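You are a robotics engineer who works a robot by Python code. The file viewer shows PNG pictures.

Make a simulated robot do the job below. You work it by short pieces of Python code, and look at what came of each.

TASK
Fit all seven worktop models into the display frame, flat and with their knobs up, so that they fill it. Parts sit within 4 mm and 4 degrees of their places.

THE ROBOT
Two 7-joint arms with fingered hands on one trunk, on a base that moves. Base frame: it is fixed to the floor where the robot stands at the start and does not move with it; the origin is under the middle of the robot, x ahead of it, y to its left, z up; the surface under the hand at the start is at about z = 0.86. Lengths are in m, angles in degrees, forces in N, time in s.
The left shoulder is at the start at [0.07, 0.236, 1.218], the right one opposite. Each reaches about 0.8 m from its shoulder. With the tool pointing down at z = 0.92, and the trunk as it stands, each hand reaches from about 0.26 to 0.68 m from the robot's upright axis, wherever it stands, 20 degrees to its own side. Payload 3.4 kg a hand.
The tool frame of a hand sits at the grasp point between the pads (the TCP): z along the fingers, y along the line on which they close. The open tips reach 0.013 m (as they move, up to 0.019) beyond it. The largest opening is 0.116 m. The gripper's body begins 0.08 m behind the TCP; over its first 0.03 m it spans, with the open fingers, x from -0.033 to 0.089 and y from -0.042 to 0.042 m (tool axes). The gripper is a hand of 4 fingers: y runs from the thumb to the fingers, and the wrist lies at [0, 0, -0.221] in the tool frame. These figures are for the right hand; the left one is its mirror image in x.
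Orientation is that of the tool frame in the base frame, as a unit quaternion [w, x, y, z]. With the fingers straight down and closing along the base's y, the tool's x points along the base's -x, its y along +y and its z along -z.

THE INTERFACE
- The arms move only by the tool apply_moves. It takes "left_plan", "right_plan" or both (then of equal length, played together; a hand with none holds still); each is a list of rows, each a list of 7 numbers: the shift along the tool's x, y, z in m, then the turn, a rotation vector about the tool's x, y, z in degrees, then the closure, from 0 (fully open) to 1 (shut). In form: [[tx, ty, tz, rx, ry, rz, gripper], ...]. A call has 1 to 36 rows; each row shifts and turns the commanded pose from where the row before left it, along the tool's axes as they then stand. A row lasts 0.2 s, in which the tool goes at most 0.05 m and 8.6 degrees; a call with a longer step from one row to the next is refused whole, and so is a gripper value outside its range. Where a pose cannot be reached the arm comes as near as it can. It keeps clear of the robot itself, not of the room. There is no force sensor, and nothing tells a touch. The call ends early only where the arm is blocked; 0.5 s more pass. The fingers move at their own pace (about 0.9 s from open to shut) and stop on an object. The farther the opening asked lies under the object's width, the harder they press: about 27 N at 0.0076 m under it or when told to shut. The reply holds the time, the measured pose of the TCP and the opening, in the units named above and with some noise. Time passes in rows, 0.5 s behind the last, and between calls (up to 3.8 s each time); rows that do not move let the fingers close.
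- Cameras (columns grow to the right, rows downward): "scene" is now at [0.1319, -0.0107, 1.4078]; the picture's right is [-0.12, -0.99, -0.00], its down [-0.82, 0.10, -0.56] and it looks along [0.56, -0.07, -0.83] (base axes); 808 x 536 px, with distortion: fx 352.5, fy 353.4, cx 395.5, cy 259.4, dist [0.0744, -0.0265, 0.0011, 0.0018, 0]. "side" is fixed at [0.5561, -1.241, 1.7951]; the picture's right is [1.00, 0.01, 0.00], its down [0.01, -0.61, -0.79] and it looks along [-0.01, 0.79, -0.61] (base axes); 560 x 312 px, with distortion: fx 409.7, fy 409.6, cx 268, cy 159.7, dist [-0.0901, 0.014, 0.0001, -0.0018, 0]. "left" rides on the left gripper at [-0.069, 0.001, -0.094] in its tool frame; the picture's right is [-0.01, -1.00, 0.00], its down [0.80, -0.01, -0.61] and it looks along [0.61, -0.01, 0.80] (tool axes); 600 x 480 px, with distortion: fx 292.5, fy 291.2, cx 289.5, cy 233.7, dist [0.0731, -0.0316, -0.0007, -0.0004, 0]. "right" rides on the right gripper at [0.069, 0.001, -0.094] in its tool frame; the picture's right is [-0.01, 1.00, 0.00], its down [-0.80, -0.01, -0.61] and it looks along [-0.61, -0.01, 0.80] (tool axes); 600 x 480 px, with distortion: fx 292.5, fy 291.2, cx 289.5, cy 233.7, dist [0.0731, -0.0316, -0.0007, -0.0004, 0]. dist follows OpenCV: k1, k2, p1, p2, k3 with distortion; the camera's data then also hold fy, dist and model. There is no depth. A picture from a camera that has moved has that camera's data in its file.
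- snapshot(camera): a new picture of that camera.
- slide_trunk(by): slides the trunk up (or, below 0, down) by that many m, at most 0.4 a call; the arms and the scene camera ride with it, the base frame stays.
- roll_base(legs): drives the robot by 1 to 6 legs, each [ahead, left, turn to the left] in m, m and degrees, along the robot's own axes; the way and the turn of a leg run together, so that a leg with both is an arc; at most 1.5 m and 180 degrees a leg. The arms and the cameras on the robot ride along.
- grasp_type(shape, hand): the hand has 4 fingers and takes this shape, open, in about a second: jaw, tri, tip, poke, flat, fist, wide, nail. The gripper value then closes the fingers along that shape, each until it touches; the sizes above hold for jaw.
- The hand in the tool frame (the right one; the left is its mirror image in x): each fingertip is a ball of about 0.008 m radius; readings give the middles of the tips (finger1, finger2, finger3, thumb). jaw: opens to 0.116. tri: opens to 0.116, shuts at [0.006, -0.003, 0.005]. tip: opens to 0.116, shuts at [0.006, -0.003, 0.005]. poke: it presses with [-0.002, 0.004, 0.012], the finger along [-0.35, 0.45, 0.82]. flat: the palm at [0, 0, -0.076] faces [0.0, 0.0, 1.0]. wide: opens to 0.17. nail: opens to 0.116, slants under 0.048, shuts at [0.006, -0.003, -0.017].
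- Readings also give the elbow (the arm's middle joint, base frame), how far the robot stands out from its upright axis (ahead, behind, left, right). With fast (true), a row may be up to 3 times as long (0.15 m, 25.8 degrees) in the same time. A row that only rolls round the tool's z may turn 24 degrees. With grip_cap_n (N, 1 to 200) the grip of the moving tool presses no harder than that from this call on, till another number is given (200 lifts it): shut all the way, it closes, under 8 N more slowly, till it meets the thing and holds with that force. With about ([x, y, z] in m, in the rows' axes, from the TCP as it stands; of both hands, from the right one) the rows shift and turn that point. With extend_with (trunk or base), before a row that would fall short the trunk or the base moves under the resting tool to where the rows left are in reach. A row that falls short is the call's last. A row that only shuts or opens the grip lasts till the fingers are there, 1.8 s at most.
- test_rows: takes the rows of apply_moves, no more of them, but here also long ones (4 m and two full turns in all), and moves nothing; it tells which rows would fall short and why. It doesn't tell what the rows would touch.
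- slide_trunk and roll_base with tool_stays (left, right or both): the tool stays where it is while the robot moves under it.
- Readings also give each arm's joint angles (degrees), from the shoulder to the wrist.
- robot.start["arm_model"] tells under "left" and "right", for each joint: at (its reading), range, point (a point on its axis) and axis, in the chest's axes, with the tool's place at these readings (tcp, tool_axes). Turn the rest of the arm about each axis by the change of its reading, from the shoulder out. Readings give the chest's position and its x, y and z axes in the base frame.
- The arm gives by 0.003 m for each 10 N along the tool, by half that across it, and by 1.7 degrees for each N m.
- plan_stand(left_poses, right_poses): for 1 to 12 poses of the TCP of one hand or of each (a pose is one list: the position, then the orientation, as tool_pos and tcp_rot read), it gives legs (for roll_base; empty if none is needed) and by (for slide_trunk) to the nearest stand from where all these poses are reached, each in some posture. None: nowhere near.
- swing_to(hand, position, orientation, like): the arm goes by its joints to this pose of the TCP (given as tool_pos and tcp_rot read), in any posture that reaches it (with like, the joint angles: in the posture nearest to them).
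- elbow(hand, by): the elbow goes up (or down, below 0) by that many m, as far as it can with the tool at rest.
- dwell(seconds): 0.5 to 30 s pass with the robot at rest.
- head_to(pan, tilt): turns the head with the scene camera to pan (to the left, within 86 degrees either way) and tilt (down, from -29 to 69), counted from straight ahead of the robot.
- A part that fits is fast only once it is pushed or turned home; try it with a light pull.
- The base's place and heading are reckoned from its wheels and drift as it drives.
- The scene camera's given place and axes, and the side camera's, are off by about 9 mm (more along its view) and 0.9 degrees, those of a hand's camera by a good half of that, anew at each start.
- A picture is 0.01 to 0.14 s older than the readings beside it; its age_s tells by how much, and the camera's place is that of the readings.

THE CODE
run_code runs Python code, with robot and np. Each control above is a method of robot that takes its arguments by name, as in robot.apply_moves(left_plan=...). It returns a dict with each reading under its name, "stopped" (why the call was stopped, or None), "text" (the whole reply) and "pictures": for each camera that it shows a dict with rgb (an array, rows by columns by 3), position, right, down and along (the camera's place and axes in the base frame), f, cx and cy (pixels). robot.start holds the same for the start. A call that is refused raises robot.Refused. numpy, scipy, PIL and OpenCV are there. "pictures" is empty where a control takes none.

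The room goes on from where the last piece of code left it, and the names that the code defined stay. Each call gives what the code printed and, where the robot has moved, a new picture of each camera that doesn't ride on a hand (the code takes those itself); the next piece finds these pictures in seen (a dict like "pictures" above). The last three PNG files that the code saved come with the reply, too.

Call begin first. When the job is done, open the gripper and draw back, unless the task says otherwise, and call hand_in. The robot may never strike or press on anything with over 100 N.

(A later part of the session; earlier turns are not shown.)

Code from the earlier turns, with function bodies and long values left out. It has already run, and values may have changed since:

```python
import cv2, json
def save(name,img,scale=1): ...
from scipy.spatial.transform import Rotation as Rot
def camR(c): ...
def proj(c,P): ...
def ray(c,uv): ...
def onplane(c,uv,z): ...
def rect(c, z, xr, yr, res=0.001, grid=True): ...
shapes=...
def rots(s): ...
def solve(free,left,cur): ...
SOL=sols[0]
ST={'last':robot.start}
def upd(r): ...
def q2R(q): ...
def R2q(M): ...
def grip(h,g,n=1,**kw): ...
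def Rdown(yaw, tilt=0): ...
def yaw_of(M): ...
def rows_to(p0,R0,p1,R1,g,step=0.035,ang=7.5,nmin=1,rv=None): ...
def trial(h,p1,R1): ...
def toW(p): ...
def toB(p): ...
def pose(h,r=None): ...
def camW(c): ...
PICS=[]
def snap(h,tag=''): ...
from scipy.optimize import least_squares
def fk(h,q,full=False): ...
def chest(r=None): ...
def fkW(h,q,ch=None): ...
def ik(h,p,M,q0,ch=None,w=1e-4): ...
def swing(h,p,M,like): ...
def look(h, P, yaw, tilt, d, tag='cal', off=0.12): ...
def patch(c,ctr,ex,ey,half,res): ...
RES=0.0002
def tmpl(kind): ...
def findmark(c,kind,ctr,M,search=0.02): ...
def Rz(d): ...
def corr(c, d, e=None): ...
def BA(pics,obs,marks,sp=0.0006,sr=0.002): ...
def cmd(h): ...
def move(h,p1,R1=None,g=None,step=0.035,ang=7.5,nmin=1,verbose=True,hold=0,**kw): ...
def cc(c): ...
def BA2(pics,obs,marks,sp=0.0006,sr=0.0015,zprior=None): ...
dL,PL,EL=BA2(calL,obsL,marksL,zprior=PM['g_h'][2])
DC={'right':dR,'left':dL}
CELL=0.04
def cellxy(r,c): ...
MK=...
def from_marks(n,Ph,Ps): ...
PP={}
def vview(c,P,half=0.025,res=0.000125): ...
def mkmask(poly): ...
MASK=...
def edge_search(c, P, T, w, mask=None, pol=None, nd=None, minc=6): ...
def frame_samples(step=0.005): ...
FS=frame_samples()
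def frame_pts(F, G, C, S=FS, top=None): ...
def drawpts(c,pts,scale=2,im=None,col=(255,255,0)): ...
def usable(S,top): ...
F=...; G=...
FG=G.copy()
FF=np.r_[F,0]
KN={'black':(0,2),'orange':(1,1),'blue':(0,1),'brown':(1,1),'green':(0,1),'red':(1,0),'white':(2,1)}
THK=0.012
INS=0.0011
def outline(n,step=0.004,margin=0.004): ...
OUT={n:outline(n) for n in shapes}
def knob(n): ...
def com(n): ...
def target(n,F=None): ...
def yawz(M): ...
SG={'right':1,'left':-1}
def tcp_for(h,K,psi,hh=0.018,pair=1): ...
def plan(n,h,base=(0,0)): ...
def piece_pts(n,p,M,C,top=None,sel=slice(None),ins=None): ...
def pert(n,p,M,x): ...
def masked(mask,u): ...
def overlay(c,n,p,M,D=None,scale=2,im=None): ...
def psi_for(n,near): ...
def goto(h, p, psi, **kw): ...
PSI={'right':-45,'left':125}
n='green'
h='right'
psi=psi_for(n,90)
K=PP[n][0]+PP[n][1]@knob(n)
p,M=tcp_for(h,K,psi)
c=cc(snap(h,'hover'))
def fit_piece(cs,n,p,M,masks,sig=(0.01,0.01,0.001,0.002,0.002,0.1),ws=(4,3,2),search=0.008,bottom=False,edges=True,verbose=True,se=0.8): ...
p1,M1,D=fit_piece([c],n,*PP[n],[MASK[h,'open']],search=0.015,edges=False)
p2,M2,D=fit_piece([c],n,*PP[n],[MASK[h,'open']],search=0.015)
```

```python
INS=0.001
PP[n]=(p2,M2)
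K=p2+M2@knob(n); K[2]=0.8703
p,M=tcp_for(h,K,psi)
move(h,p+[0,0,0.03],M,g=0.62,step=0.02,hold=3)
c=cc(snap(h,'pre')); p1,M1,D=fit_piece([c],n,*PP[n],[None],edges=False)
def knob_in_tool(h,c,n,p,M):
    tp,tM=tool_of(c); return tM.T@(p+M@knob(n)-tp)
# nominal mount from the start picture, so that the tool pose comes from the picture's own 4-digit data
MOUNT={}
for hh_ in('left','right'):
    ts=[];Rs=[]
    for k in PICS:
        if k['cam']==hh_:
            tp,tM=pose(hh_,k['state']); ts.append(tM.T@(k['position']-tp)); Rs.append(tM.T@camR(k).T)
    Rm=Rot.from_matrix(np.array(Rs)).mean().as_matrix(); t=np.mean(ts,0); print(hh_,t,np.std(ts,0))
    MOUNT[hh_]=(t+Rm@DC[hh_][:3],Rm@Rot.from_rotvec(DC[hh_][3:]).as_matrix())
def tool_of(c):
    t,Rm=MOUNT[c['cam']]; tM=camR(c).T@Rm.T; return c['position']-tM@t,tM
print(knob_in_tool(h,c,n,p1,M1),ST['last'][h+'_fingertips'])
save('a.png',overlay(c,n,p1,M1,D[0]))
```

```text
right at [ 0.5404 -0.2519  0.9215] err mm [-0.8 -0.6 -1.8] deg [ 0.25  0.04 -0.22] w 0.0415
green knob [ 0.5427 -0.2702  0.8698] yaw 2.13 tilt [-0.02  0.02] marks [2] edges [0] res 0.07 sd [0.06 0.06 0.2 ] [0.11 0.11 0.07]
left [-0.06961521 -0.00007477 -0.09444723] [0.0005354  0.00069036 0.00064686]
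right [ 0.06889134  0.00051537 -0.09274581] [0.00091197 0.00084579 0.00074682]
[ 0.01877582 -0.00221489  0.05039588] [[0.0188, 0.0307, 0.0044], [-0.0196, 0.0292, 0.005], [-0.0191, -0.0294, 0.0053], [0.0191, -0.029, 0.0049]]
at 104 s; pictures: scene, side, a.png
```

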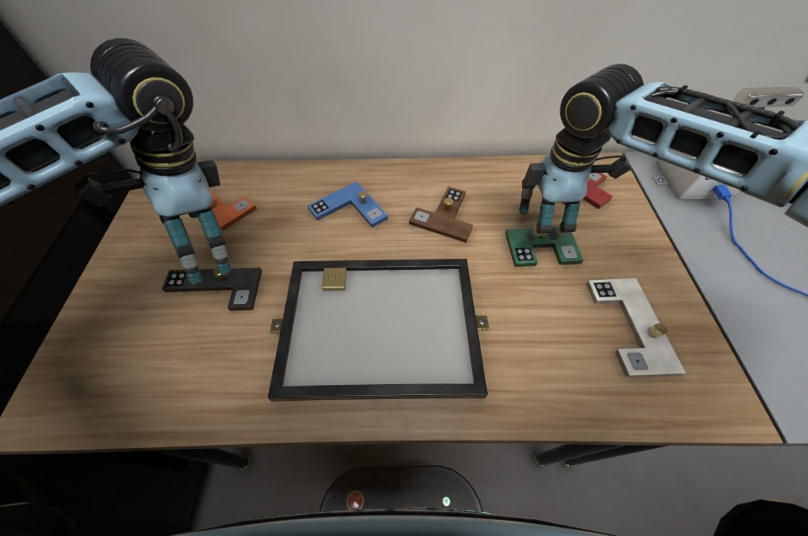

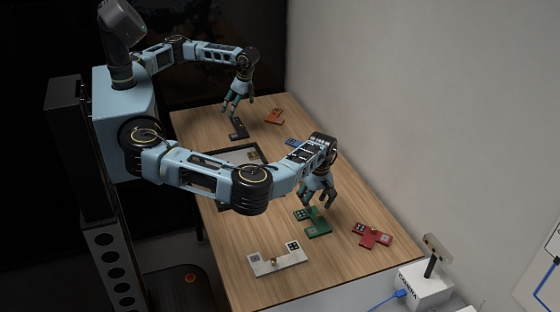

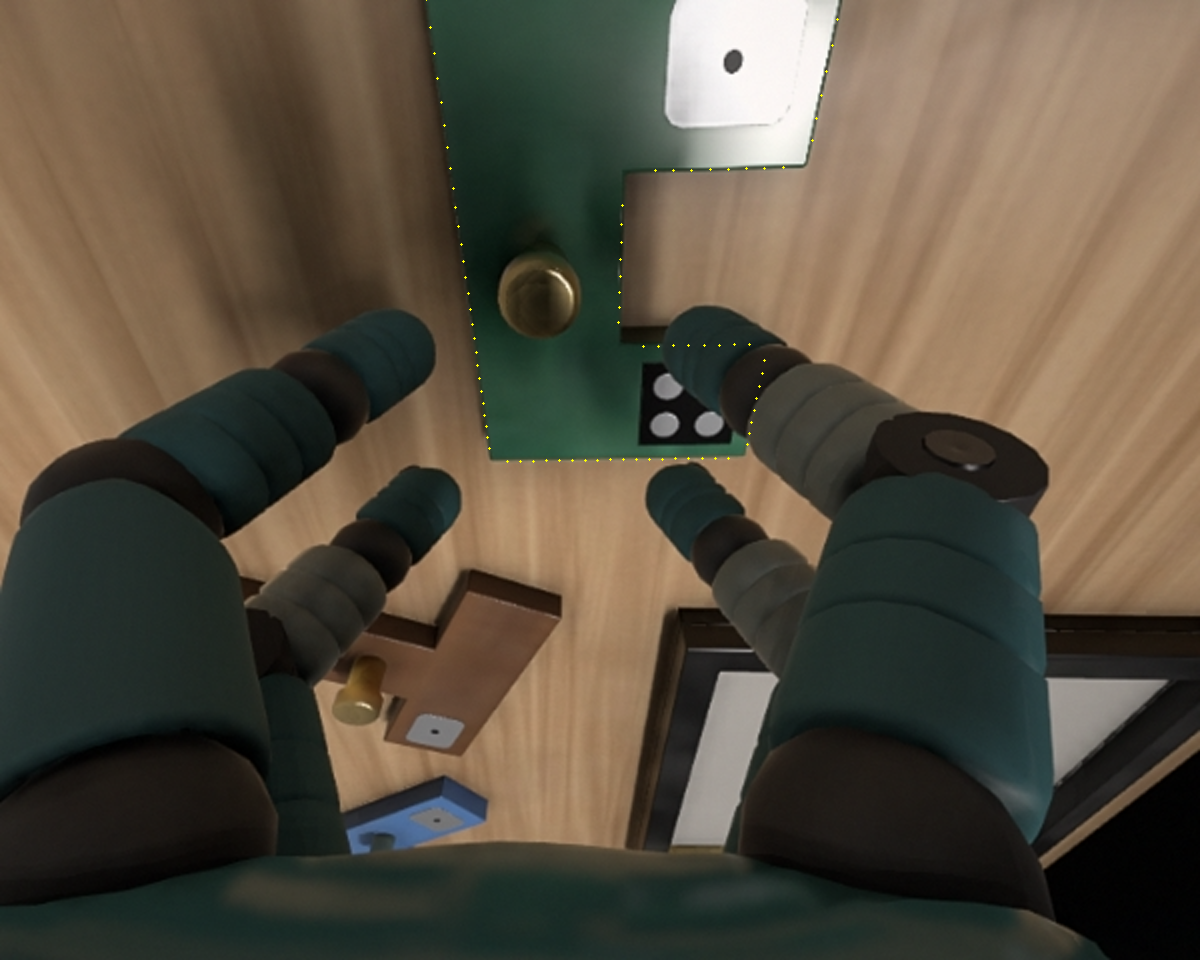

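```python
def rel(h,d,g=None,**kw):
    p0,M0=cmd(h); return move(h,p0+M0@np.array(d,float),M0,g=g,**kw)
MASK['right','half']=mkmask([(0,560),(30,470),(120,425),(240,365),(310,335),(380,302),(430,315),(442,370),(380,425),(340,475),(240,545),(240,580),(330,530),(400,460),(455,465),(467,520),(400,610),(325,690),(345,840),(735,840),(745,770),(775,690),(705,600),(640,500),(660,460),(720,462),(800,535),(815,530),(745,455),(660,375),(665,315),(715,298),(790,340),(900,395),(1000,410),(1055,460),(1045,520),(1060,800),(1120,960),(0,960)])
kt=knob_in_tool(h,c,n,p1,M1)
rel(h,kt-np.array([0.019,0,0.0235]),step=0.01,hold=3)
c=cc(snap(h,'pre')); p1,M1,D=fit_piece([c],n,*PP[n],[MASK[h,'half']])
print(knob_in_tool(h,c,n,p1,M1),ST['last'][h+'_fingertips'])
save('a.png',overlay(c,n,p1,M1,D[0]))
```

```text
right at [ 0.543  -0.2499  0.8954] err mm [-0.5  1.  -1. ] deg [ 0.25  0.04 -0.22] w 0.0431
green knob [ 0.5422 -0.27    0.8686] yaw 2.01 tilt [-0.05  0.05] marks [1] edges [53] res 0.67 sd [0.08 0.08 0.19] [0.11 0.11 0.12]
[0.02012474 0.00098027 0.0254531 ] [[0.0188, 0.0307, 0.0044], [-0.019, 0.0297, 0.0053], [-0.0189, -0.0302, 0.0055], [0.0185, -0.0294, 0.0049]]
at 105 s; pictures: scene, side, a.png
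```

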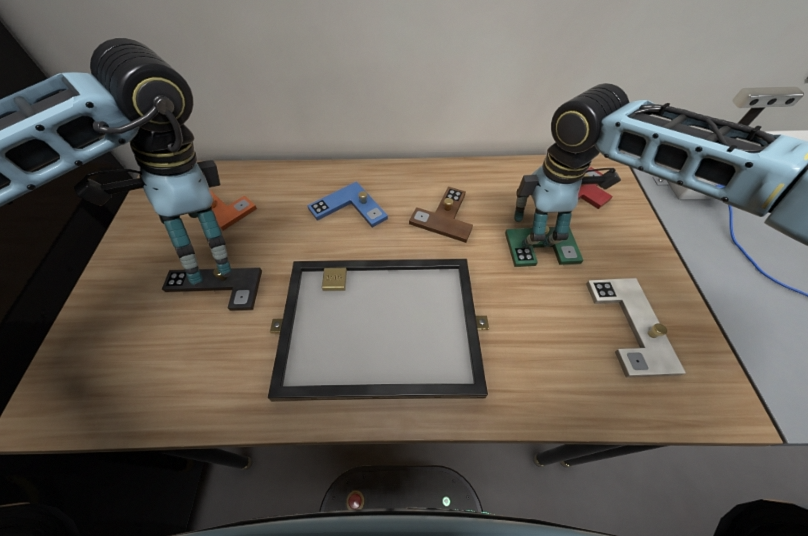

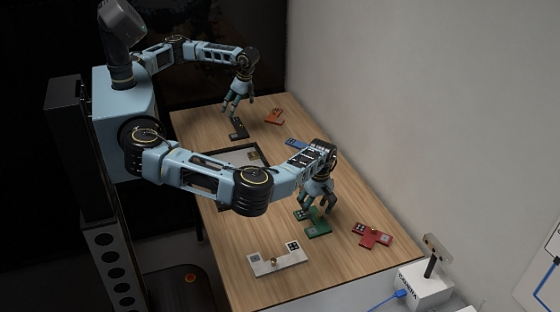

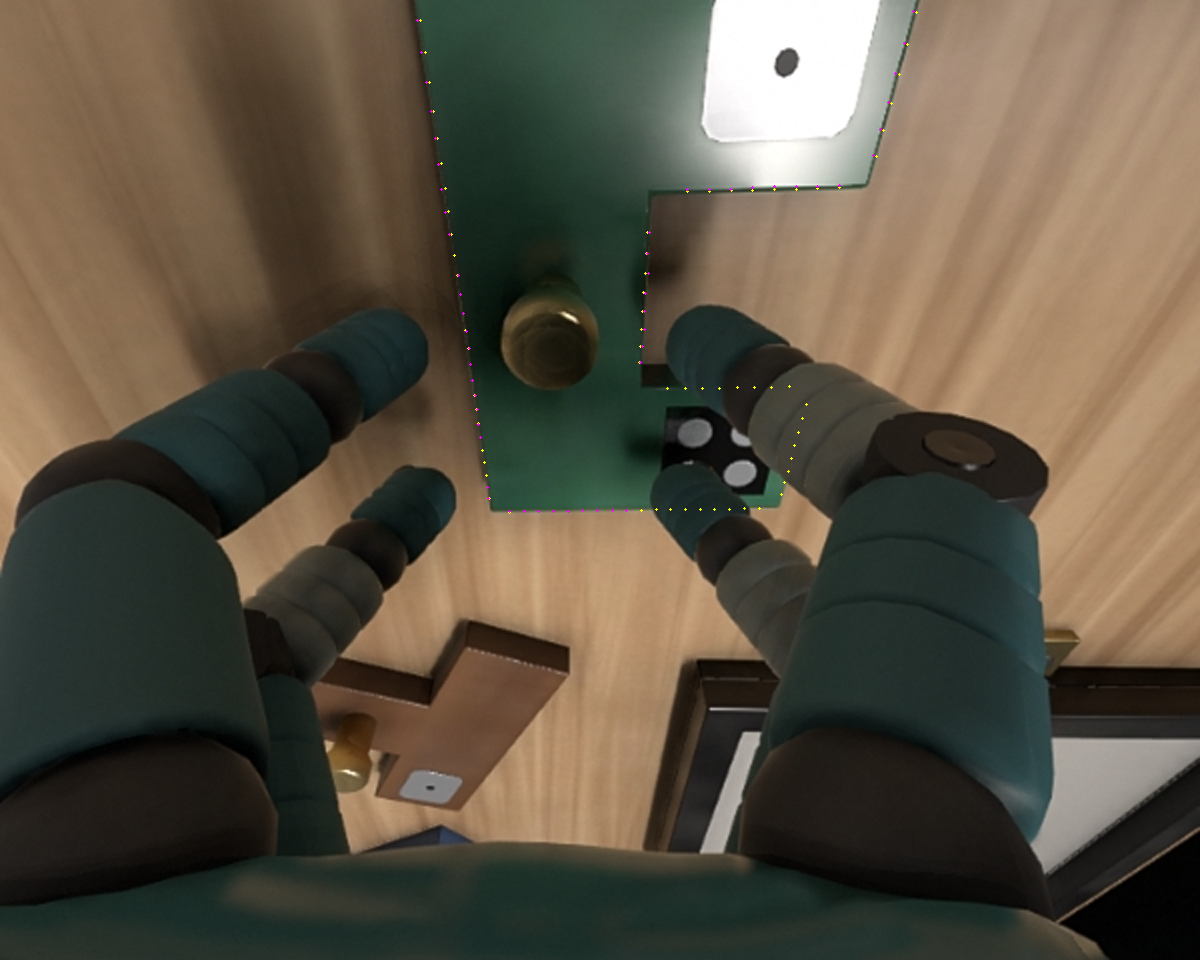

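```python
rel(h,[0.001,0.0005,0.003],hold=2)
c=cc(snap(h,'pre')); p1,M1,D=fit_piece([c],n,*PP[n],[MASK[h,'half']]); print(knob_in_tool(h,c,n,p1,M1))
r=grip(h,0.8); print(r[h+'_gripper_width'])
r=grip(h,0.93,grip_cap_n=20); r=grip(h,0.93,2); print(r[h+'_gripper_width'],r[h+'_fingertips'])
c=cc(snap(h,'held')); p1,M1,D=fit_piece([c],n,*PP[n],[MASK[h,'half']]); print(knob_in_tool(h,c,n,p1,M1))
save('a.png',overlay(c,n,p1,M1,D[0]))
```

```text
right at [ 0.5427 -0.2514  0.8913] err mm [-0.3  0.5 -2.1] deg [ 0.25  0.04 -0.22] w 0.0431
green knob [ 0.5424 -0.2715  0.8702] yaw 1.90 tilt [-0.04  0.04] marks [1] edges [54] res 0.49 sd [0.07 0.07 0.18] [0.11 0.11 0.12]
[0.01876863 0.00038023 0.0224284 ]
0.0229
0.0118 [[0.0184, 0.0152, 0.0046], [-0.0194, 0.0046, 0.002], [-0.0194, -0.0058, 0.0022], [0.0189, -0.0134, 0.0037]]
green knob [ 0.5425 -0.2711  0.8714] yaw 2.39 tilt [-0.02  0.01] marks [1] edges [29] res 0.52 sd [0.11 0.12 0.25] [0.11 0.11 0.19]
[0.01850506 0.00078107 0.02110324]
at 109 s; pictures: scene, side, a.png
```

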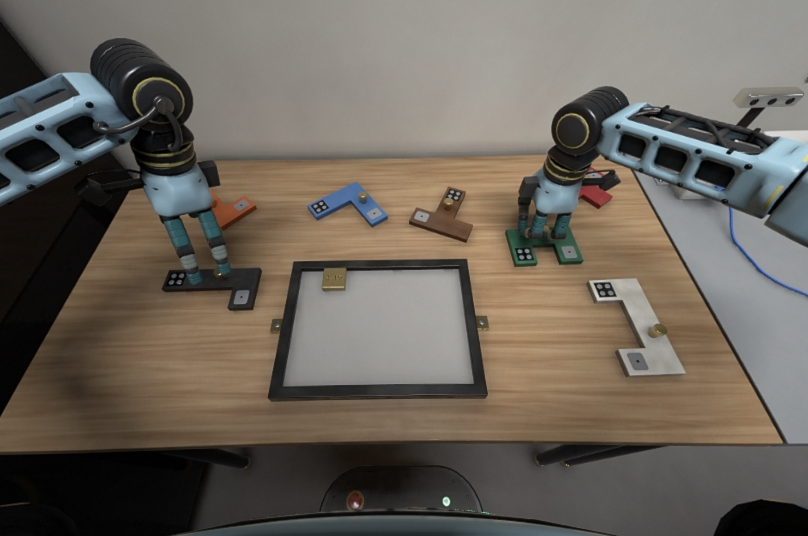

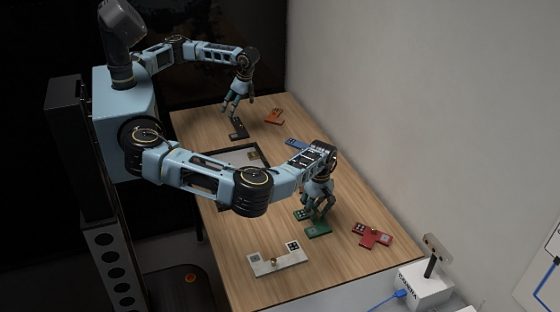

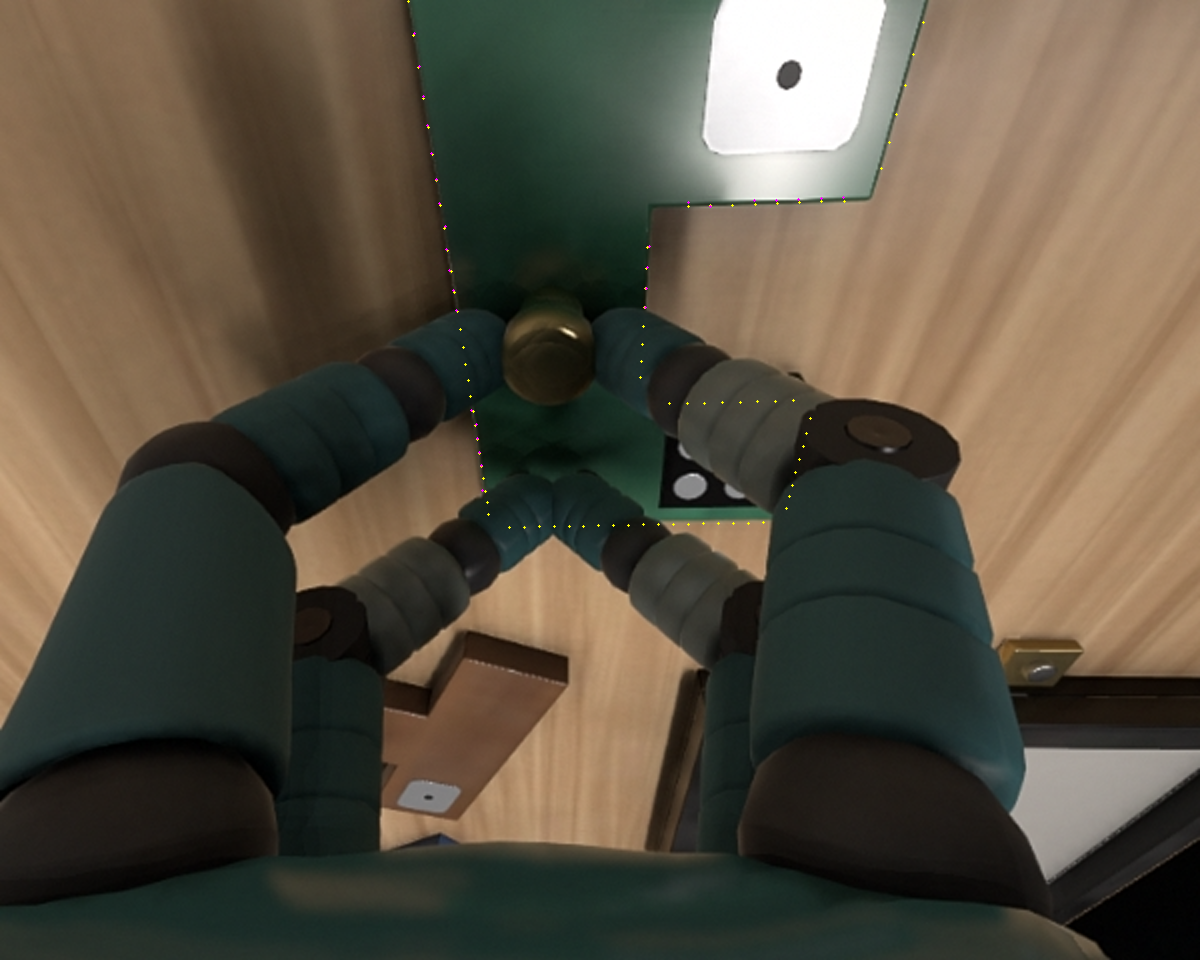

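```python
MASK['right','held']=mkmask([(0,730),(115,470),(150,425),(215,410),(320,358),(375,342),(450,305),(500,305),(520,280),(580,280),(600,305),(640,302),(720,340),(790,362),(830,393),(900,398),(962,440),(955,500),(995,630),(1030,780),(1120,960),(0,960)])
m=np.zeros((480,600),np.uint8)
for poly in ([(445,425),(505,395),(520,410),(580,410),(600,392),(665,440),(765,520),(755,570),(715,548),(650,510),(590,465),(520,468),(460,505),(400,535),(335,580),(305,580),(305,530),(410,455)],
             [(390,690),(475,605),(555,535),(625,605),(698,680),(695,840),(390,840)]):
    cv2.fillPoly(m,[(np.array(poly)/2).astype(np.int32)],1)
MASK['right','held']&=~(cv2.erode(m,np.ones((5,5),np.uint8))>0)
def in_tool(c,p,M):
    tp,tM=tool_of(c); return tM.T@(p-tp),tM.T@M
def from_tool(c,p,M):
    tp,tM=tool_of(c); return tp+tM@p,tM@M
HELD={h:in_tool(c,p1,M1)}
SIGH=(0.002,0.002,0.001,0.05,0.05,0.05)
def see_held(h,n,tag='held',**kw):
    c=cc(snap(h,tag)); p1,M1,D=fit_piece([c],n,*from_tool(c,*HELD[h]),[MASK[h,'held']],sig=SIGH,**kw)
    HELD[h]=in_tool(c,p1,M1); a,b=HELD[h]
    print('   in tool: knob',(a+b@knob(n)).round(4),'yaw %.2f'%yawz(b),'tilt',np.degrees(b[:2,2]).round(2))
    return c,p1,M1,D
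c,p1,M1,D=see_held(h,n)
rel(h,[0,0,-0.025],step=0.008,hold=2)
c,p1,M1,D=see_held(h,n,ws=(8,5,3,2))
upd(robot.dwell(seconds=2))
c,p1,M1,D=see_held(h,n)
save('a.png',overlay(c,n,p1,M1,D[0]))
```

```text
green knob [ 0.5422 -0.2711  0.8722] yaw 2.28 tilt [-2.99  0.04] marks [1] edges [36] res 0.27 sd [0.12 0.1  0.34] [0.24 0.51 0.15]
   in tool: knob [0.0185 0.0011 0.0203] yaw -90.29 tilt [-0.42  3.17]
right at [ 0.5428 -0.2519  0.9176] err mm [-0.2  0.  -0.8] deg [ 0.25  0.04 -0.22] w 0.0097
green knob [ 0.5428 -0.2712  0.8942] yaw 2.87 tilt [-5.63  0.31] marks [1] edges [36] res 0.30 sd [0.12 0.1  0.37] [0.22 0.52 0.16]
   in tool: knob [0.0185 0.0004 0.0216] yaw -90.85 tilt [-0.95  5.69]
green knob [ 0.5436 -0.2705  0.8949] yaw 4.70 tilt [-7.99 -0.16] marks [1] edges [33] res 0.30 sd [0.14 0.11 0.39] [0.24 0.59 0.17]
   in tool: knob [ 0.0183 -0.0009  0.0224] yaw -92.83 tilt [-0.53  8.12]
at 113 s; pictures: scene, side, a.png
```

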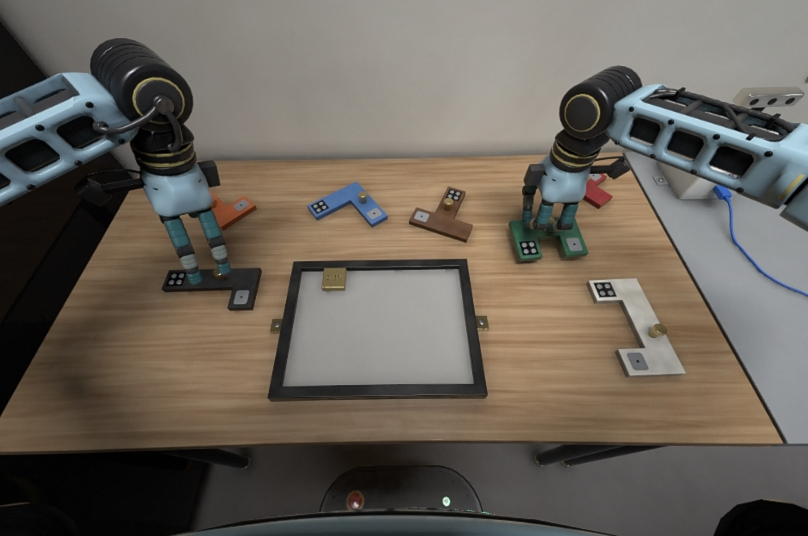

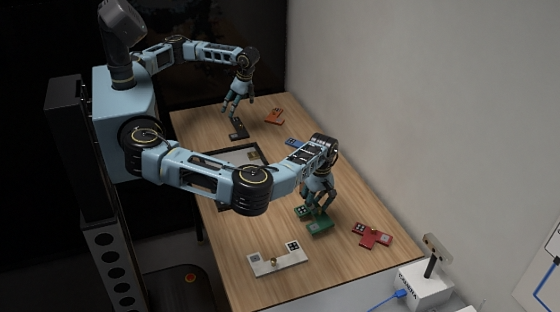

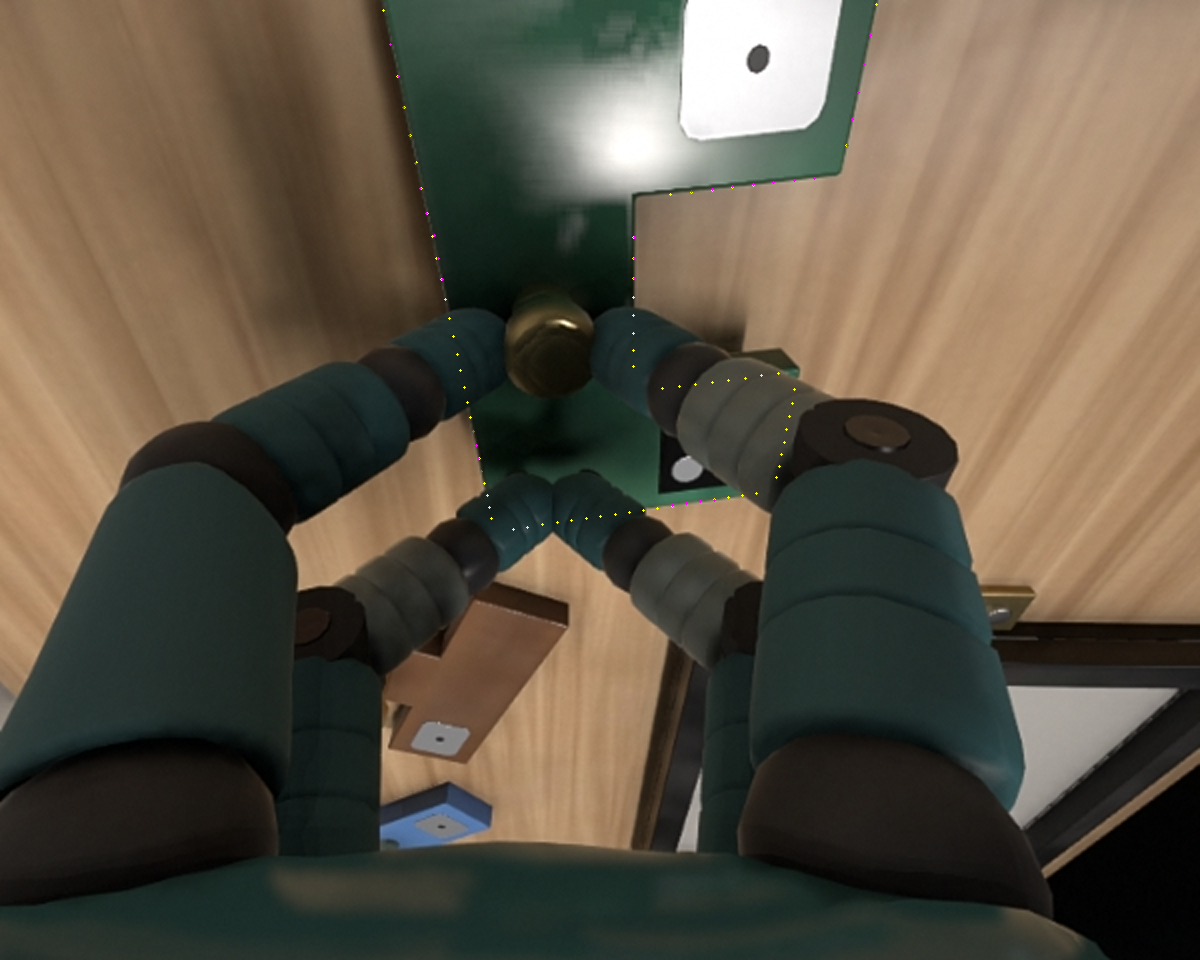

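```python
c0=cc(snap(h,'held'))
rel(h,[0,0,0.023],step=0.006,hold=1)
c1=cc(snap(h,'held'))
r=grip(h,0.75); r=grip(h,0.66)
c=cc(snap(h,'pre')); p1,M1,D=fit_piece([c],n,*PP[n],[MASK[h,'half']],search=0.012); print(knob_in_tool(h,c,n,p1,M1))
save('a.png',np.hstack([c0['rgb'],c1['rgb'],overlay(c,n,p1,M1,D[0],1)]))
```

```text
right at [ 0.5428 -0.2516  0.8944] err mm [-0.2  0.4 -1. ] deg [ 0.44  0.18 -0.22] w 0.011
green knob [ 0.5442 -0.2713  0.8705] yaw 4.99 tilt [-0.01  0.07] marks [0] edges [54] res 0.37 sd [0.08 0.13 0.21] [0.1  0.11 0.12]
[ 0.01977163 -0.00011414  0.02387258]
at 116 s; pictures: scene, side, a.png
```

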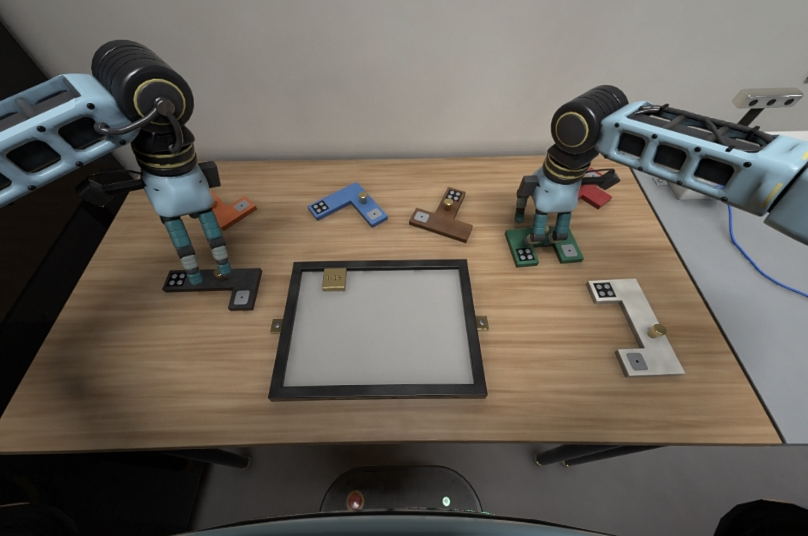

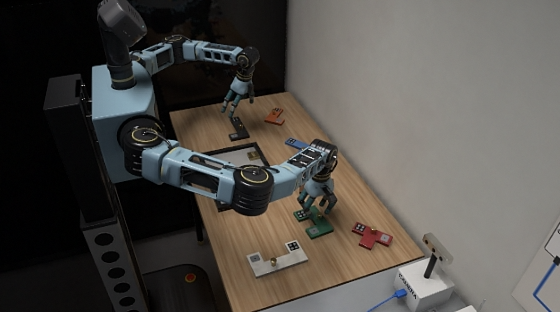

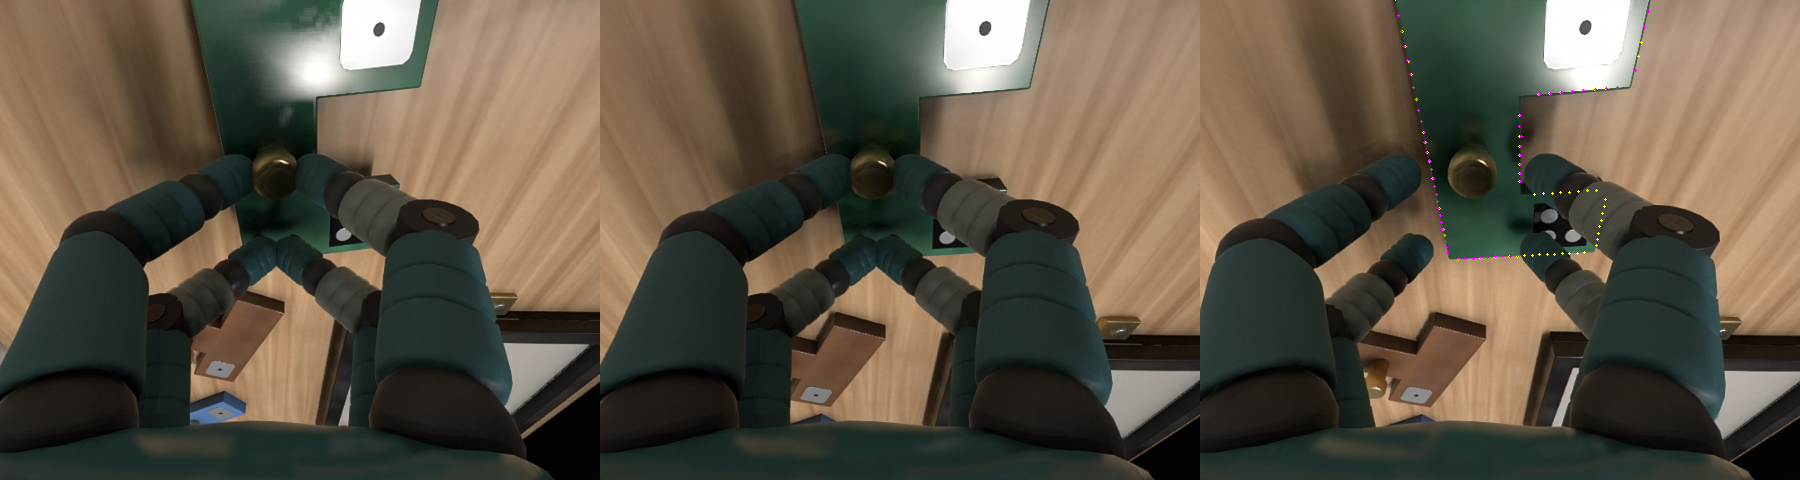

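```python
PP[n]=(p1,M1)
kt=knob_in_tool(h,c,n,p1,M1)
rel(h,kt-np.array([0.0188,0.0004,0.0145]),step=0.005,hold=2)
c=cc(snap(h,'pre')); p1,M1,D=fit_piece([c],n,*PP[n],[MASK[h,'half']]); print(knob_in_tool(h,c,n,p1,M1))
HELD[h]=in_tool(c,p1,M1)
r=grip(h,0.8); r=grip(h,1.0,grip_cap_n=20); r=grip(h,1.0,2); print(r[h+'_gripper_width'],r[h+'_fingertips'])
c,p1,M1,D=see_held(h,n); ims=[overlay(c,n,p1,M1,D[0],1)]
rel(h,[0,0,-0.015],step=0.008,hold=2)
c,p1,M1,D=see_held(h,n,ws=(8,5,3,2)); ims.append(overlay(c,n,p1,M1,D[0],1))
for i in range(3):
    upd(robot.dwell(seconds=2)); c,p1,M1,D=see_held(h,n,ws=(6,4,3,2))
ims.append(overlay(c,n,p1,M1,D[0],1)); print(ST['last'][h+'_fingertips'])
save('a.png',np.hstack(ims))
```

```text
right at [ 0.5442 -0.2516  0.8844] err mm [ 0.6  1.3 -1.6] deg [ 0.44  0.18 -0.22] w 0.0399
green knob [ 0.5442 -0.2707  0.8687] yaw 4.57 tilt [-0.04  0.14] marks [1] edges [46] res 0.28 sd [0.06 0.06 0.17] [0.1  0.11 0.11]
[ 0.01837268 -0.001301    0.01532892]
0.0118 [[0.0194, 0.0103, 0.0019], [-0.0197, 0.0049, 0.0021], [-0.0189, -0.0045, 0.0026], [0.02, -0.0119, 0.0018]]
green knob [ 0.5453 -0.2706  0.8695] yaw 5.80 tilt [0.91 0.36] marks [0] edges [32] res 0.20 sd [0.22 0.15 0.49] [0.29 0.86 0.18]
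   in tool: knob [ 0.0189 -0.0013  0.015 ] yaw -93.80 tilt [-0.92 -0.75]
right at [ 0.5435 -0.2525  0.8995] err mm [-0.   0.4 -1.5] deg [ 0.44  0.18 -0.22] w 0.0118
green knob [ 0.5448 -0.2709  0.8858] yaw 6.54 tilt [-0.97  1.08] marks [0] edges [33] res 0.23 sd [0.26 0.16 0.57] [0.28 0.99 0.19]
   in tool: knob [ 0.0191 -0.001   0.0138] yaw -94.54 tilt [-1.53  0.93]
green knob [ 0.544  -0.2709  0.8869] yaw 6.56 tilt [-1.92  0.95] marks [0] edges [34] res 0.20 sd [0.18 0.16 0.43] [0.25 0.71 0.18]
   in tool: knob [ 0.0191 -0.0008  0.0132] yaw -94.55 tilt [-1.43  1.91]
green knob [ 0.5439 -0.2709  0.887 ] yaw 6.55 tilt [-2.18  0.9 ] marks [0] edges [34] res 0.15 sd [0.17 0.16 0.41] [0.24 0.68 0.17]
   in tool: knob [ 0.0191 -0.0007  0.013 ] yaw -94.55 tilt [-1.39  2.17]
green knob [ 0.5439 -0.2709  0.8871] yaw 6.55 tilt [-2.25  0.89] marks [0] edges [34] res 0.12 sd [0.16 0.16 0.41] [0.25 0.67 0.17]
   in tool: knob [ 0.0191 -0.0007  0.0129] yaw -94.54 tilt [-1.38  2.24]
[[0.0194, 0.0103, 0.0019], [-0.0197, 0.0049, 0.0021], [-0.0189, -0.0045, 0.0026], [0.02, -0.0119, 0.0018]]
at 127 s; pictures: scene, side, a.png
```

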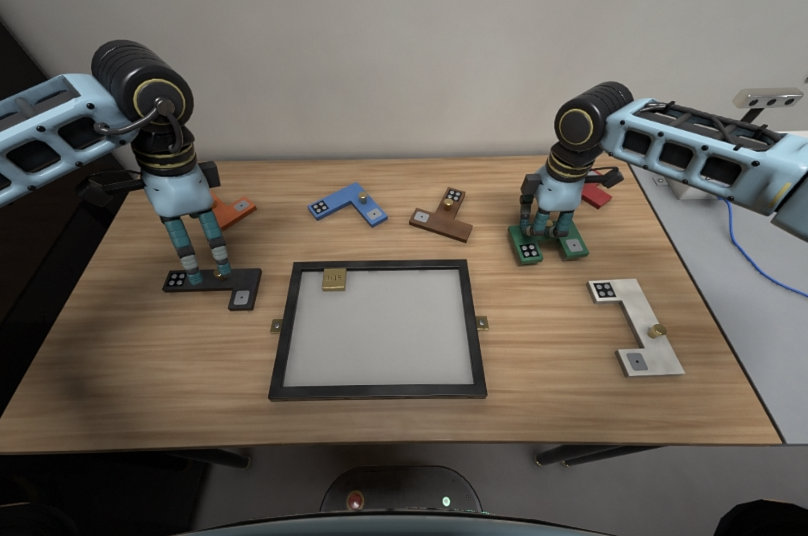

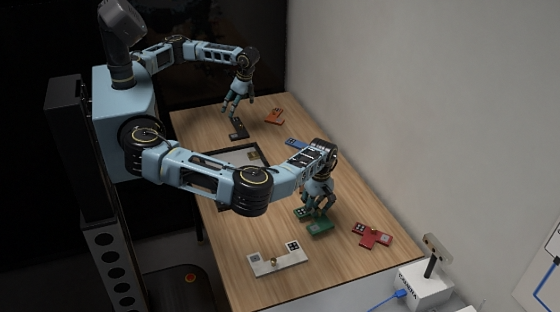

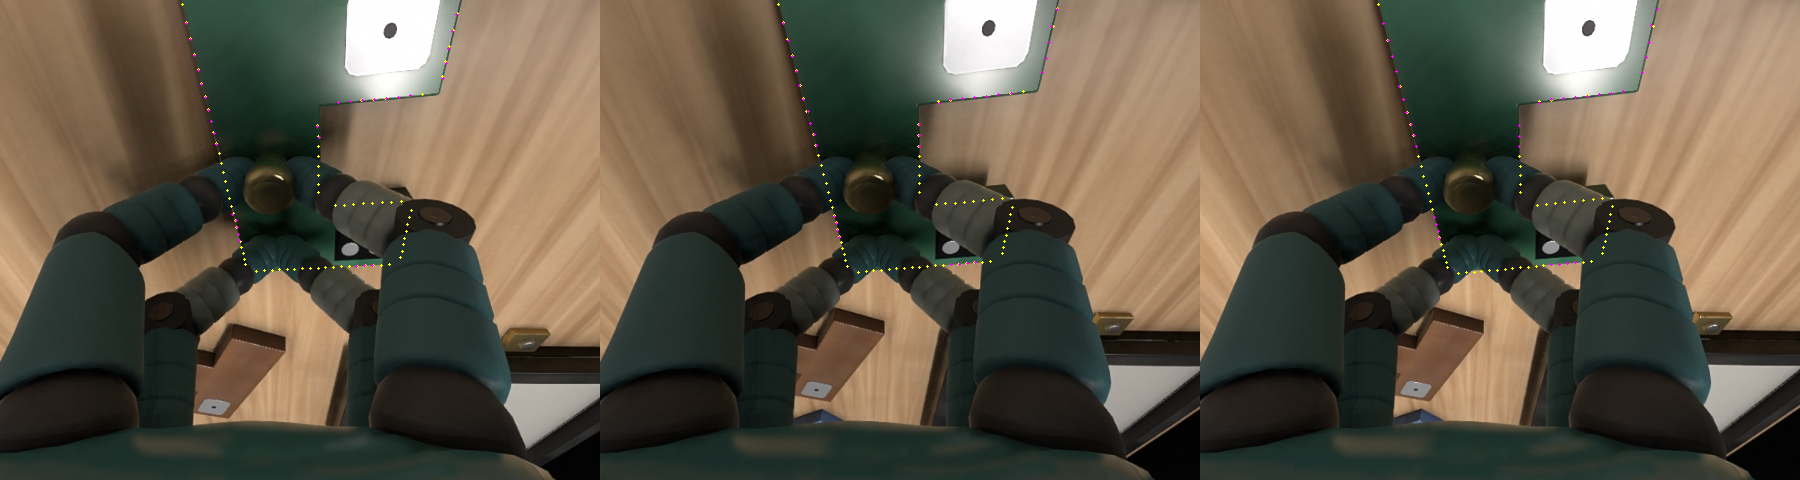

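```python
def tmpl(kind):
    n=int((0.012 if kind=='hob' else 0.0045)/RES); a=np.arange(-n,n+1)*RES; A,B=np.meshgrid(a,a,indexing='ij')
    if kind=='hob': T=(np.hypot(np.abs(A)-0.0063,np.abs(B)-0.0063)<0.0043)
    else: T=(np.hypot(A,B)>0.0019)
    return cv2.GaussianBlur(T.astype(np.float32),(0,0),2),n
TM={k:tmpl(k) for k in('hob','sink')}
def tool_for(h,pt,Mt):
    a,b=HELD[h]; Mtool=Mt@b.T; return pt-Mtool@a,Mtool
pt,Mt=target(n); tp,tM=tool_for(h,pt,Mt); print(tp,yaw_of(tM))
p0,M0=cmd(h); move(h,[p0[0],p0[1],0.95],step=0.02)
print(trial(h,tp+[0,0,0.05],tM)['text'])
```

```text
[0.39082105 0.06853241 0.89260976] -4.416298638563434
right at [ 0.5431 -0.2539  0.9484] err mm [-0.5 -1.  -1.6] deg [ 0.44  0.18 -0.38] w 0.0118
every row is in reach
right fingertips at the last pose, as now bent (base frame): [[0.417, -0.068, 0.939], [0.455, -0.062, 0.939], [0.458, -0.071, 0.939], [0.423, -0.089, 0.939]]
at 128 s; pictures: scene, side
```

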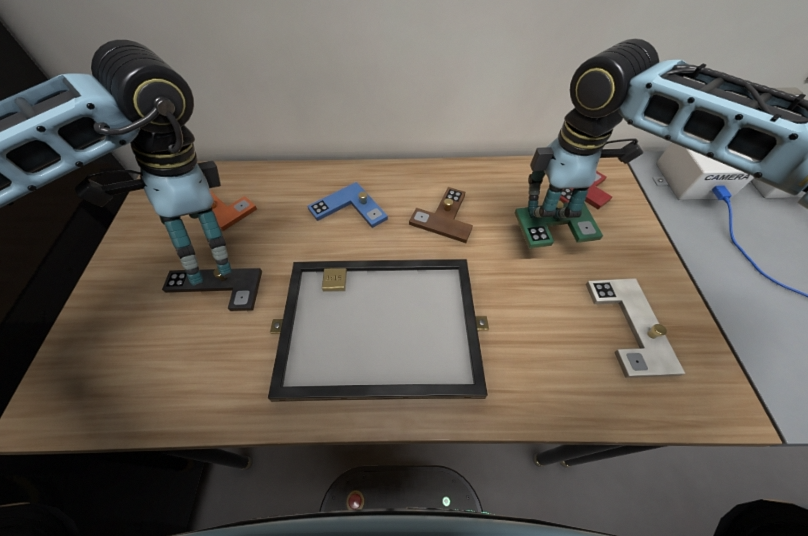

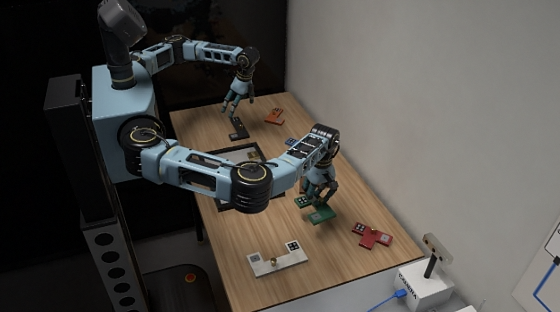

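```python
move(h,tp+[0,0,0.055],tM,step=0.025,ang=6); PSI[h]=-4.4
move(h,tp+[0,0,0.03],tM,step=0.015,hold=2)
print(ST['last'][h+'_joint angles'])
c,p1,M1,D=see_held(h,n)
def piece_mask(c,n,p,M,grow=4,knobs=True):
    m=np.zeros(c['rgb'].shape[:2],np.uint8)
    for cell in shapes[n]:
        t=np.linspace(-0.02,0.02,5); ring=[(a,b) for a in t for b in(-0.02,0.02)]+[(b,a) for a in t for b in(-0.02,0.02)]
        P=np.array([cellxy(*cell)+[a,b,z] for a,b in ring for z in(0,-THK)])@M.T+p; u=proj(c,P); u=u[(np.abs(u)<3000).all(1)]
        if len(u)>2: cv2.fillConvexPoly(m,cv2.convexHull(u.astype(np.int32)),1)
    if knobs:
        P=np.array([knob(n)+[0.01*np.cos(a),0.01*np.sin(a),z] for a in np.arange(0,6.3,0.5) for z in(0,0.023)])@M.T+p; u=proj(c,P); u=u[(np.abs(u)<3000).all(1)]
        if len(u)>2: cv2.fillConvexPoly(m,cv2.convexHull(u.astype(np.int32)),1)
    return cv2.dilate(m,np.ones((2*grow+1,2*grow+1),np.uint8))>0 if grow else m>0
PLACED={}
def fit_frame(c,mask,F0=None,ws=(4,3,2),sig=(0.002,0.002,0.004,0.001),verbose=True):
    F0=FF.copy() if F0 is None else F0.copy(); F=F0.copy(); sig=np.array(sig)
    for n_,(p_,M_) in PLACED.items(): mask=mask|piece_mask(c,n_,p_,M_,2)
    for w in ws:
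        P,T,N,top=frame_pts(F,FG,c['position']); q,nn,ok=edge_search(c,P,T,w,mask,pol=np.ones(len(P)),nd=N,minc=4)
        ok&=usable(FS,top)
        def f(x):
            r=((proj(c,frame_pts(x,FG,None,FS[ok],top[ok])[0])-q[ok])*nn[ok]).sum(1); k=w*0.3
            return np.r_[np.sign(r)*k*np.sqrt(np.log1p((r/k)**2))/1.0,(x-F0)/sig]
        s=least_squares(f,F,x_scale=1e-3); F=s.x
    sd=np.sqrt(np.diag(np.linalg.inv(s.jac.T@s.jac)))
    if verbose: print('frame',F[:2].round(4),'yaw %.2f dz %.1f'%(np.degrees(F[2]),F[3]*1e3),'n',ok.sum(),'res %.2f'%np.median(np.abs(s.fun)),'sd',(sd[[0,1,3]]*1e3).round(2),np.degrees(sd[2]).round(2))
    return F,q[ok]
def err_to(n,p,M,F):
    pt,Mt=target(n,F); d=(p+M@com(n))-(pt+Mt@com(n)); dy=(yawz(M)-yawz(Mt)+180)%360-180
    print('   off place: com mm',(d*1e3).round(2),'yaw %.2f'%dy,'tilt',np.degrees(M[:2,2]).round(2)); return d,dy
Fm,q=fit_frame(c,MASK[h,'held']|piece_mask(c,n,p1,M1)); err_to(n,p1,M1,Fm)
save('a.png',drawpts(c,q,2,overlay(c,n,p1,M1,D[0]),(0,255,255)))
```

```text
right at [0.3934 0.0673 0.9476] err mm [ 2.6 -1.3 -0. ] deg [ 0.11  0.   -0.17] w 0.0118
right at [0.3923 0.0683 0.9224] err mm [ 1.5 -0.2 -0.2] deg [ 0.11  0.   -0.17] w 0.0118
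[78.6, 7.6, -92.3, 94.3, 76.8, -84.7, 1.8]
green knob [0.3758 0.0699 0.9101] yaw -88.92 tilt [1.01 0.01] marks [0] edges [35] res 0.18 sd [0.15 0.15 0.4 ] [0.67 0.24 0.17]
   in tool: knob [ 0.0185 -0.0005  0.0129] yaw -95.64 tilt [-2.34  2.54]
frame [0.3727 0.0301] yaw 0.07 dz -0.2 n 42 res 0.18 sd [0.68 0.38 0.53] 0.14
   off place: com mm [ 2.87 -0.12 31.1 ] yaw 1.01 tilt [1.01 0.01]
at 134 s; pictures: scene, side, a.png
```

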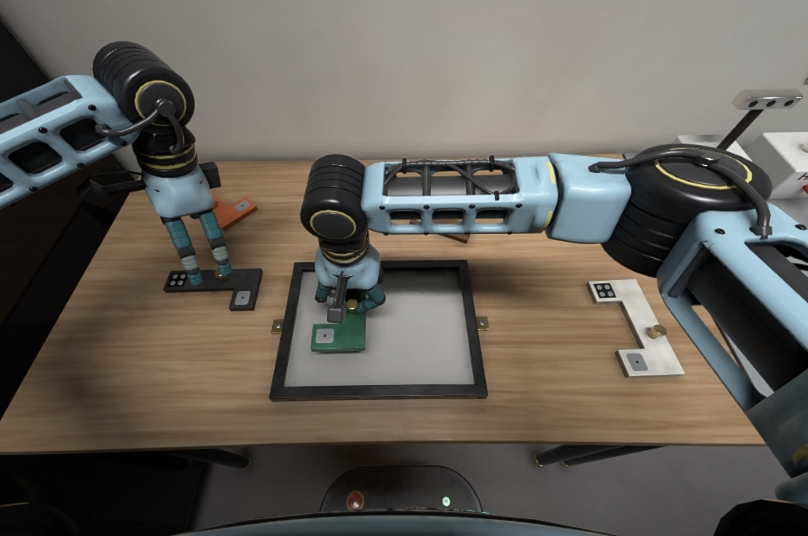

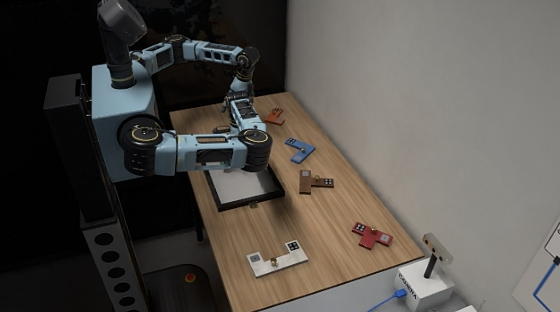

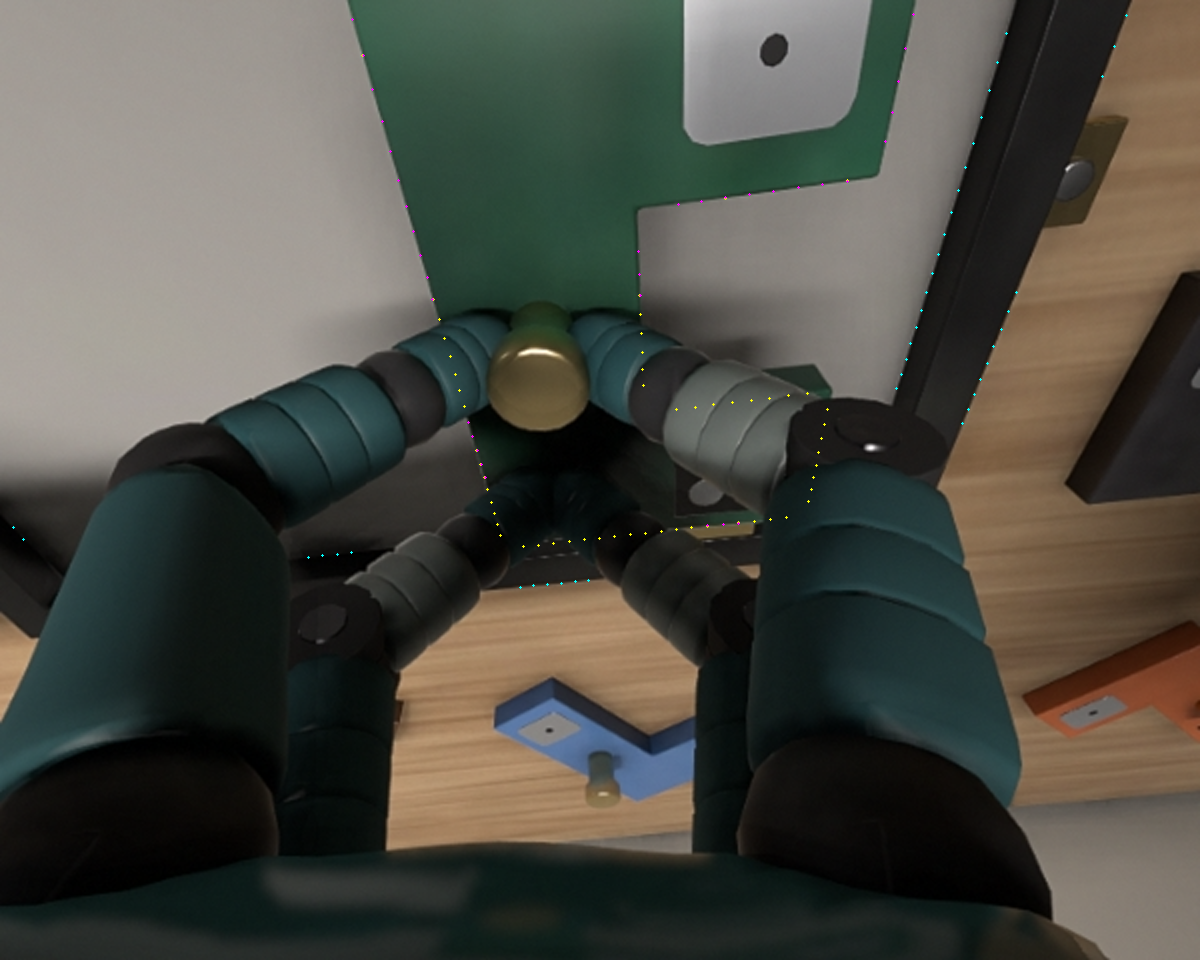

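```python
def register(c,mask,ws=(4,3,2),sp=0.0008,sr=0.002,verbose=True,extra={}):
    e=np.zeros(6); Z=np.zeros(6); m0=mask
    for n_,(p_,M_) in PLACED.items(): mask=mask|piece_mask(c,n_,p_,M_,2)
    for w in ws:
        k=corr(c,Z,e)
        P,T,N,top=frame_pts(FF,FG,k['position']); q,nn,ok=edge_search(k,P,T,w,mask,pol=np.ones(len(P)),nd=N,minc=4)
        ok&=usable(FS,top); mk=[]
        for n_,(p_,M_) in {**PLACED,**extra}.items():
            for kind,cell in zip(('hob','sink'),MK[n_]):
                Q=p_+M_@cellxy(*cell); r=0.011 if kind=='hob' else 0.004
                if any(masked(m0,proj(k,Q+M_@np.array([a*r,b*r,0]))) for a,b in((0,0),(1,1),(1,-1),(-1,1),(-1,-1))): continue
                uv,s,_=findmark(k,kind,Q,M_,0.004)
                if uv is not None and s>0.85: mk.append((Q,uv,n_))
        def f(x):
            k=corr(c,Z,x); kk=w*0.3; out=[x[:3]/sp,x[3:]/sr]
            if ok.any():
                r=((proj(k,P[ok])-q[ok])*nn[ok]).sum(1); out.append(np.sign(r)*kk*np.sqrt(np.log1p((r/kk)**2))/1.0)
            for Q,uv,_ in mk:
                r=proj(k,Q)-uv; out.append(np.sign(r)*kk*np.sqrt(np.log1p((r/kk)**2))/0.3)
            return np.concatenate(out)
        s=least_squares(f,e,x_scale=1e-3); e=s.x
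    k=corr(c,Z,e); k['fq']=q[ok]
    if verbose: print('reg',c['cam'],(e[:3]*1e3).round(2),np.degrees(e[3:]).round(2),'n',ok.sum(),'res %.2f'%np.median(np.abs(s.fun)),[(m[2],(proj(k,m[0])-m[1]).round(1).tolist()) for m in mk])
    return k
def hand_mask(c,h):
    # rough silhouette of hand h in another camera
    st=c['state']; p,M=pose(h,st); m=np.zeros(c['rgb'].shape[:2],np.uint8); s=SG[h]
    def cap(a,b,r):
        for t in np.linspace(0,1,max(2,int(np.linalg.norm(b-a)/0.003))):
            P=p+M@(a+(b-a)*t); d=np.linalg.norm(P-c['position']); z=(P-c['position'])@c['along']
            if z<0.02: continue
            u=proj(c,P)
            if np.all(np.abs(u)<2000): cv2.circle(m,(int(u[0]),int(u[1])),int(c['f']*r/z*(d/z)**0.7)+1,1,-1)
    for t in st[h+'_fingertips']:
        t=np.array(t); sy=np.sign(t[1]); w=abs(t[1])
        kn=np.array([t[0],sy*(0.040+0.55*(w-0.011)),-0.038]); b=np.array([t[0],sy*0.028,-0.085])
        cap(t,kn,0.0115); cap(kn,b,0.015)
    cap(np.array([0,0,-0.11]),np.array([0,0,-0.24]),0.05)
    cap(np.array([s*0.03,0,-0.13]),np.array([s*0.08,0,-0.11]),0.025)
    return m>0
goto('left',[0.372,0.235,0.975],90,hold=2)
print(ST['last']['left_joint angles'],ST['last']['stands out'])
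cl=cc(snap('left','obs')); ml=MASK['left','open']|hand_mask(cl,'right')
cl=register(cl,ml|piece_mask(cl,n,p1,M1))
p2,M2,D2=fit_piece([cl],n,p1,M1,[ml],sig=(0.003,0.003,0.002,0.03,0.03,0.03)); err_to(n,p2,M2,FF)
im=cl['rgb'].copy(); im[ml]=im[ml]//2+np.array([60,0,0],np.uint8); im=cv2.resize(im,None,fx=2,fy=2,interpolation=cv2.INTER_CUBIC)
save('a.png',drawpts(cl,cl['fq'],2,overlay(cl,n,p2,M2,D2[0],2,im),(0,255,255)))
```

```text
left at [0.3732 0.2323 0.9731] err mm [ 1.2 -2.7 -1.9] deg [-0.19 -0.13  0.18] w 0.1158
[72.3, 68.3, -76.5, 129.4, -97.1, 91.5, 60.6] [0.448, 0.263, 0.548, 0.302]
reg left [0.27 0.17 0.06] [ 0.04 -0.08 -0.12] n 169 res 0.10 []
green knob [0.3741 0.0699 0.9089] yaw -89.03 tilt [ 0.15 -3.13] marks [2] edges [48] res 0.15 sd [0.12 0.26 0.21] [0.22 0.18 0.21]
   off place: com mm [ 1.83  0.06 30.58] yaw 0.90 tilt [ 0.15 -3.13]
at 136 s; pictures: scene, side, a.png
```

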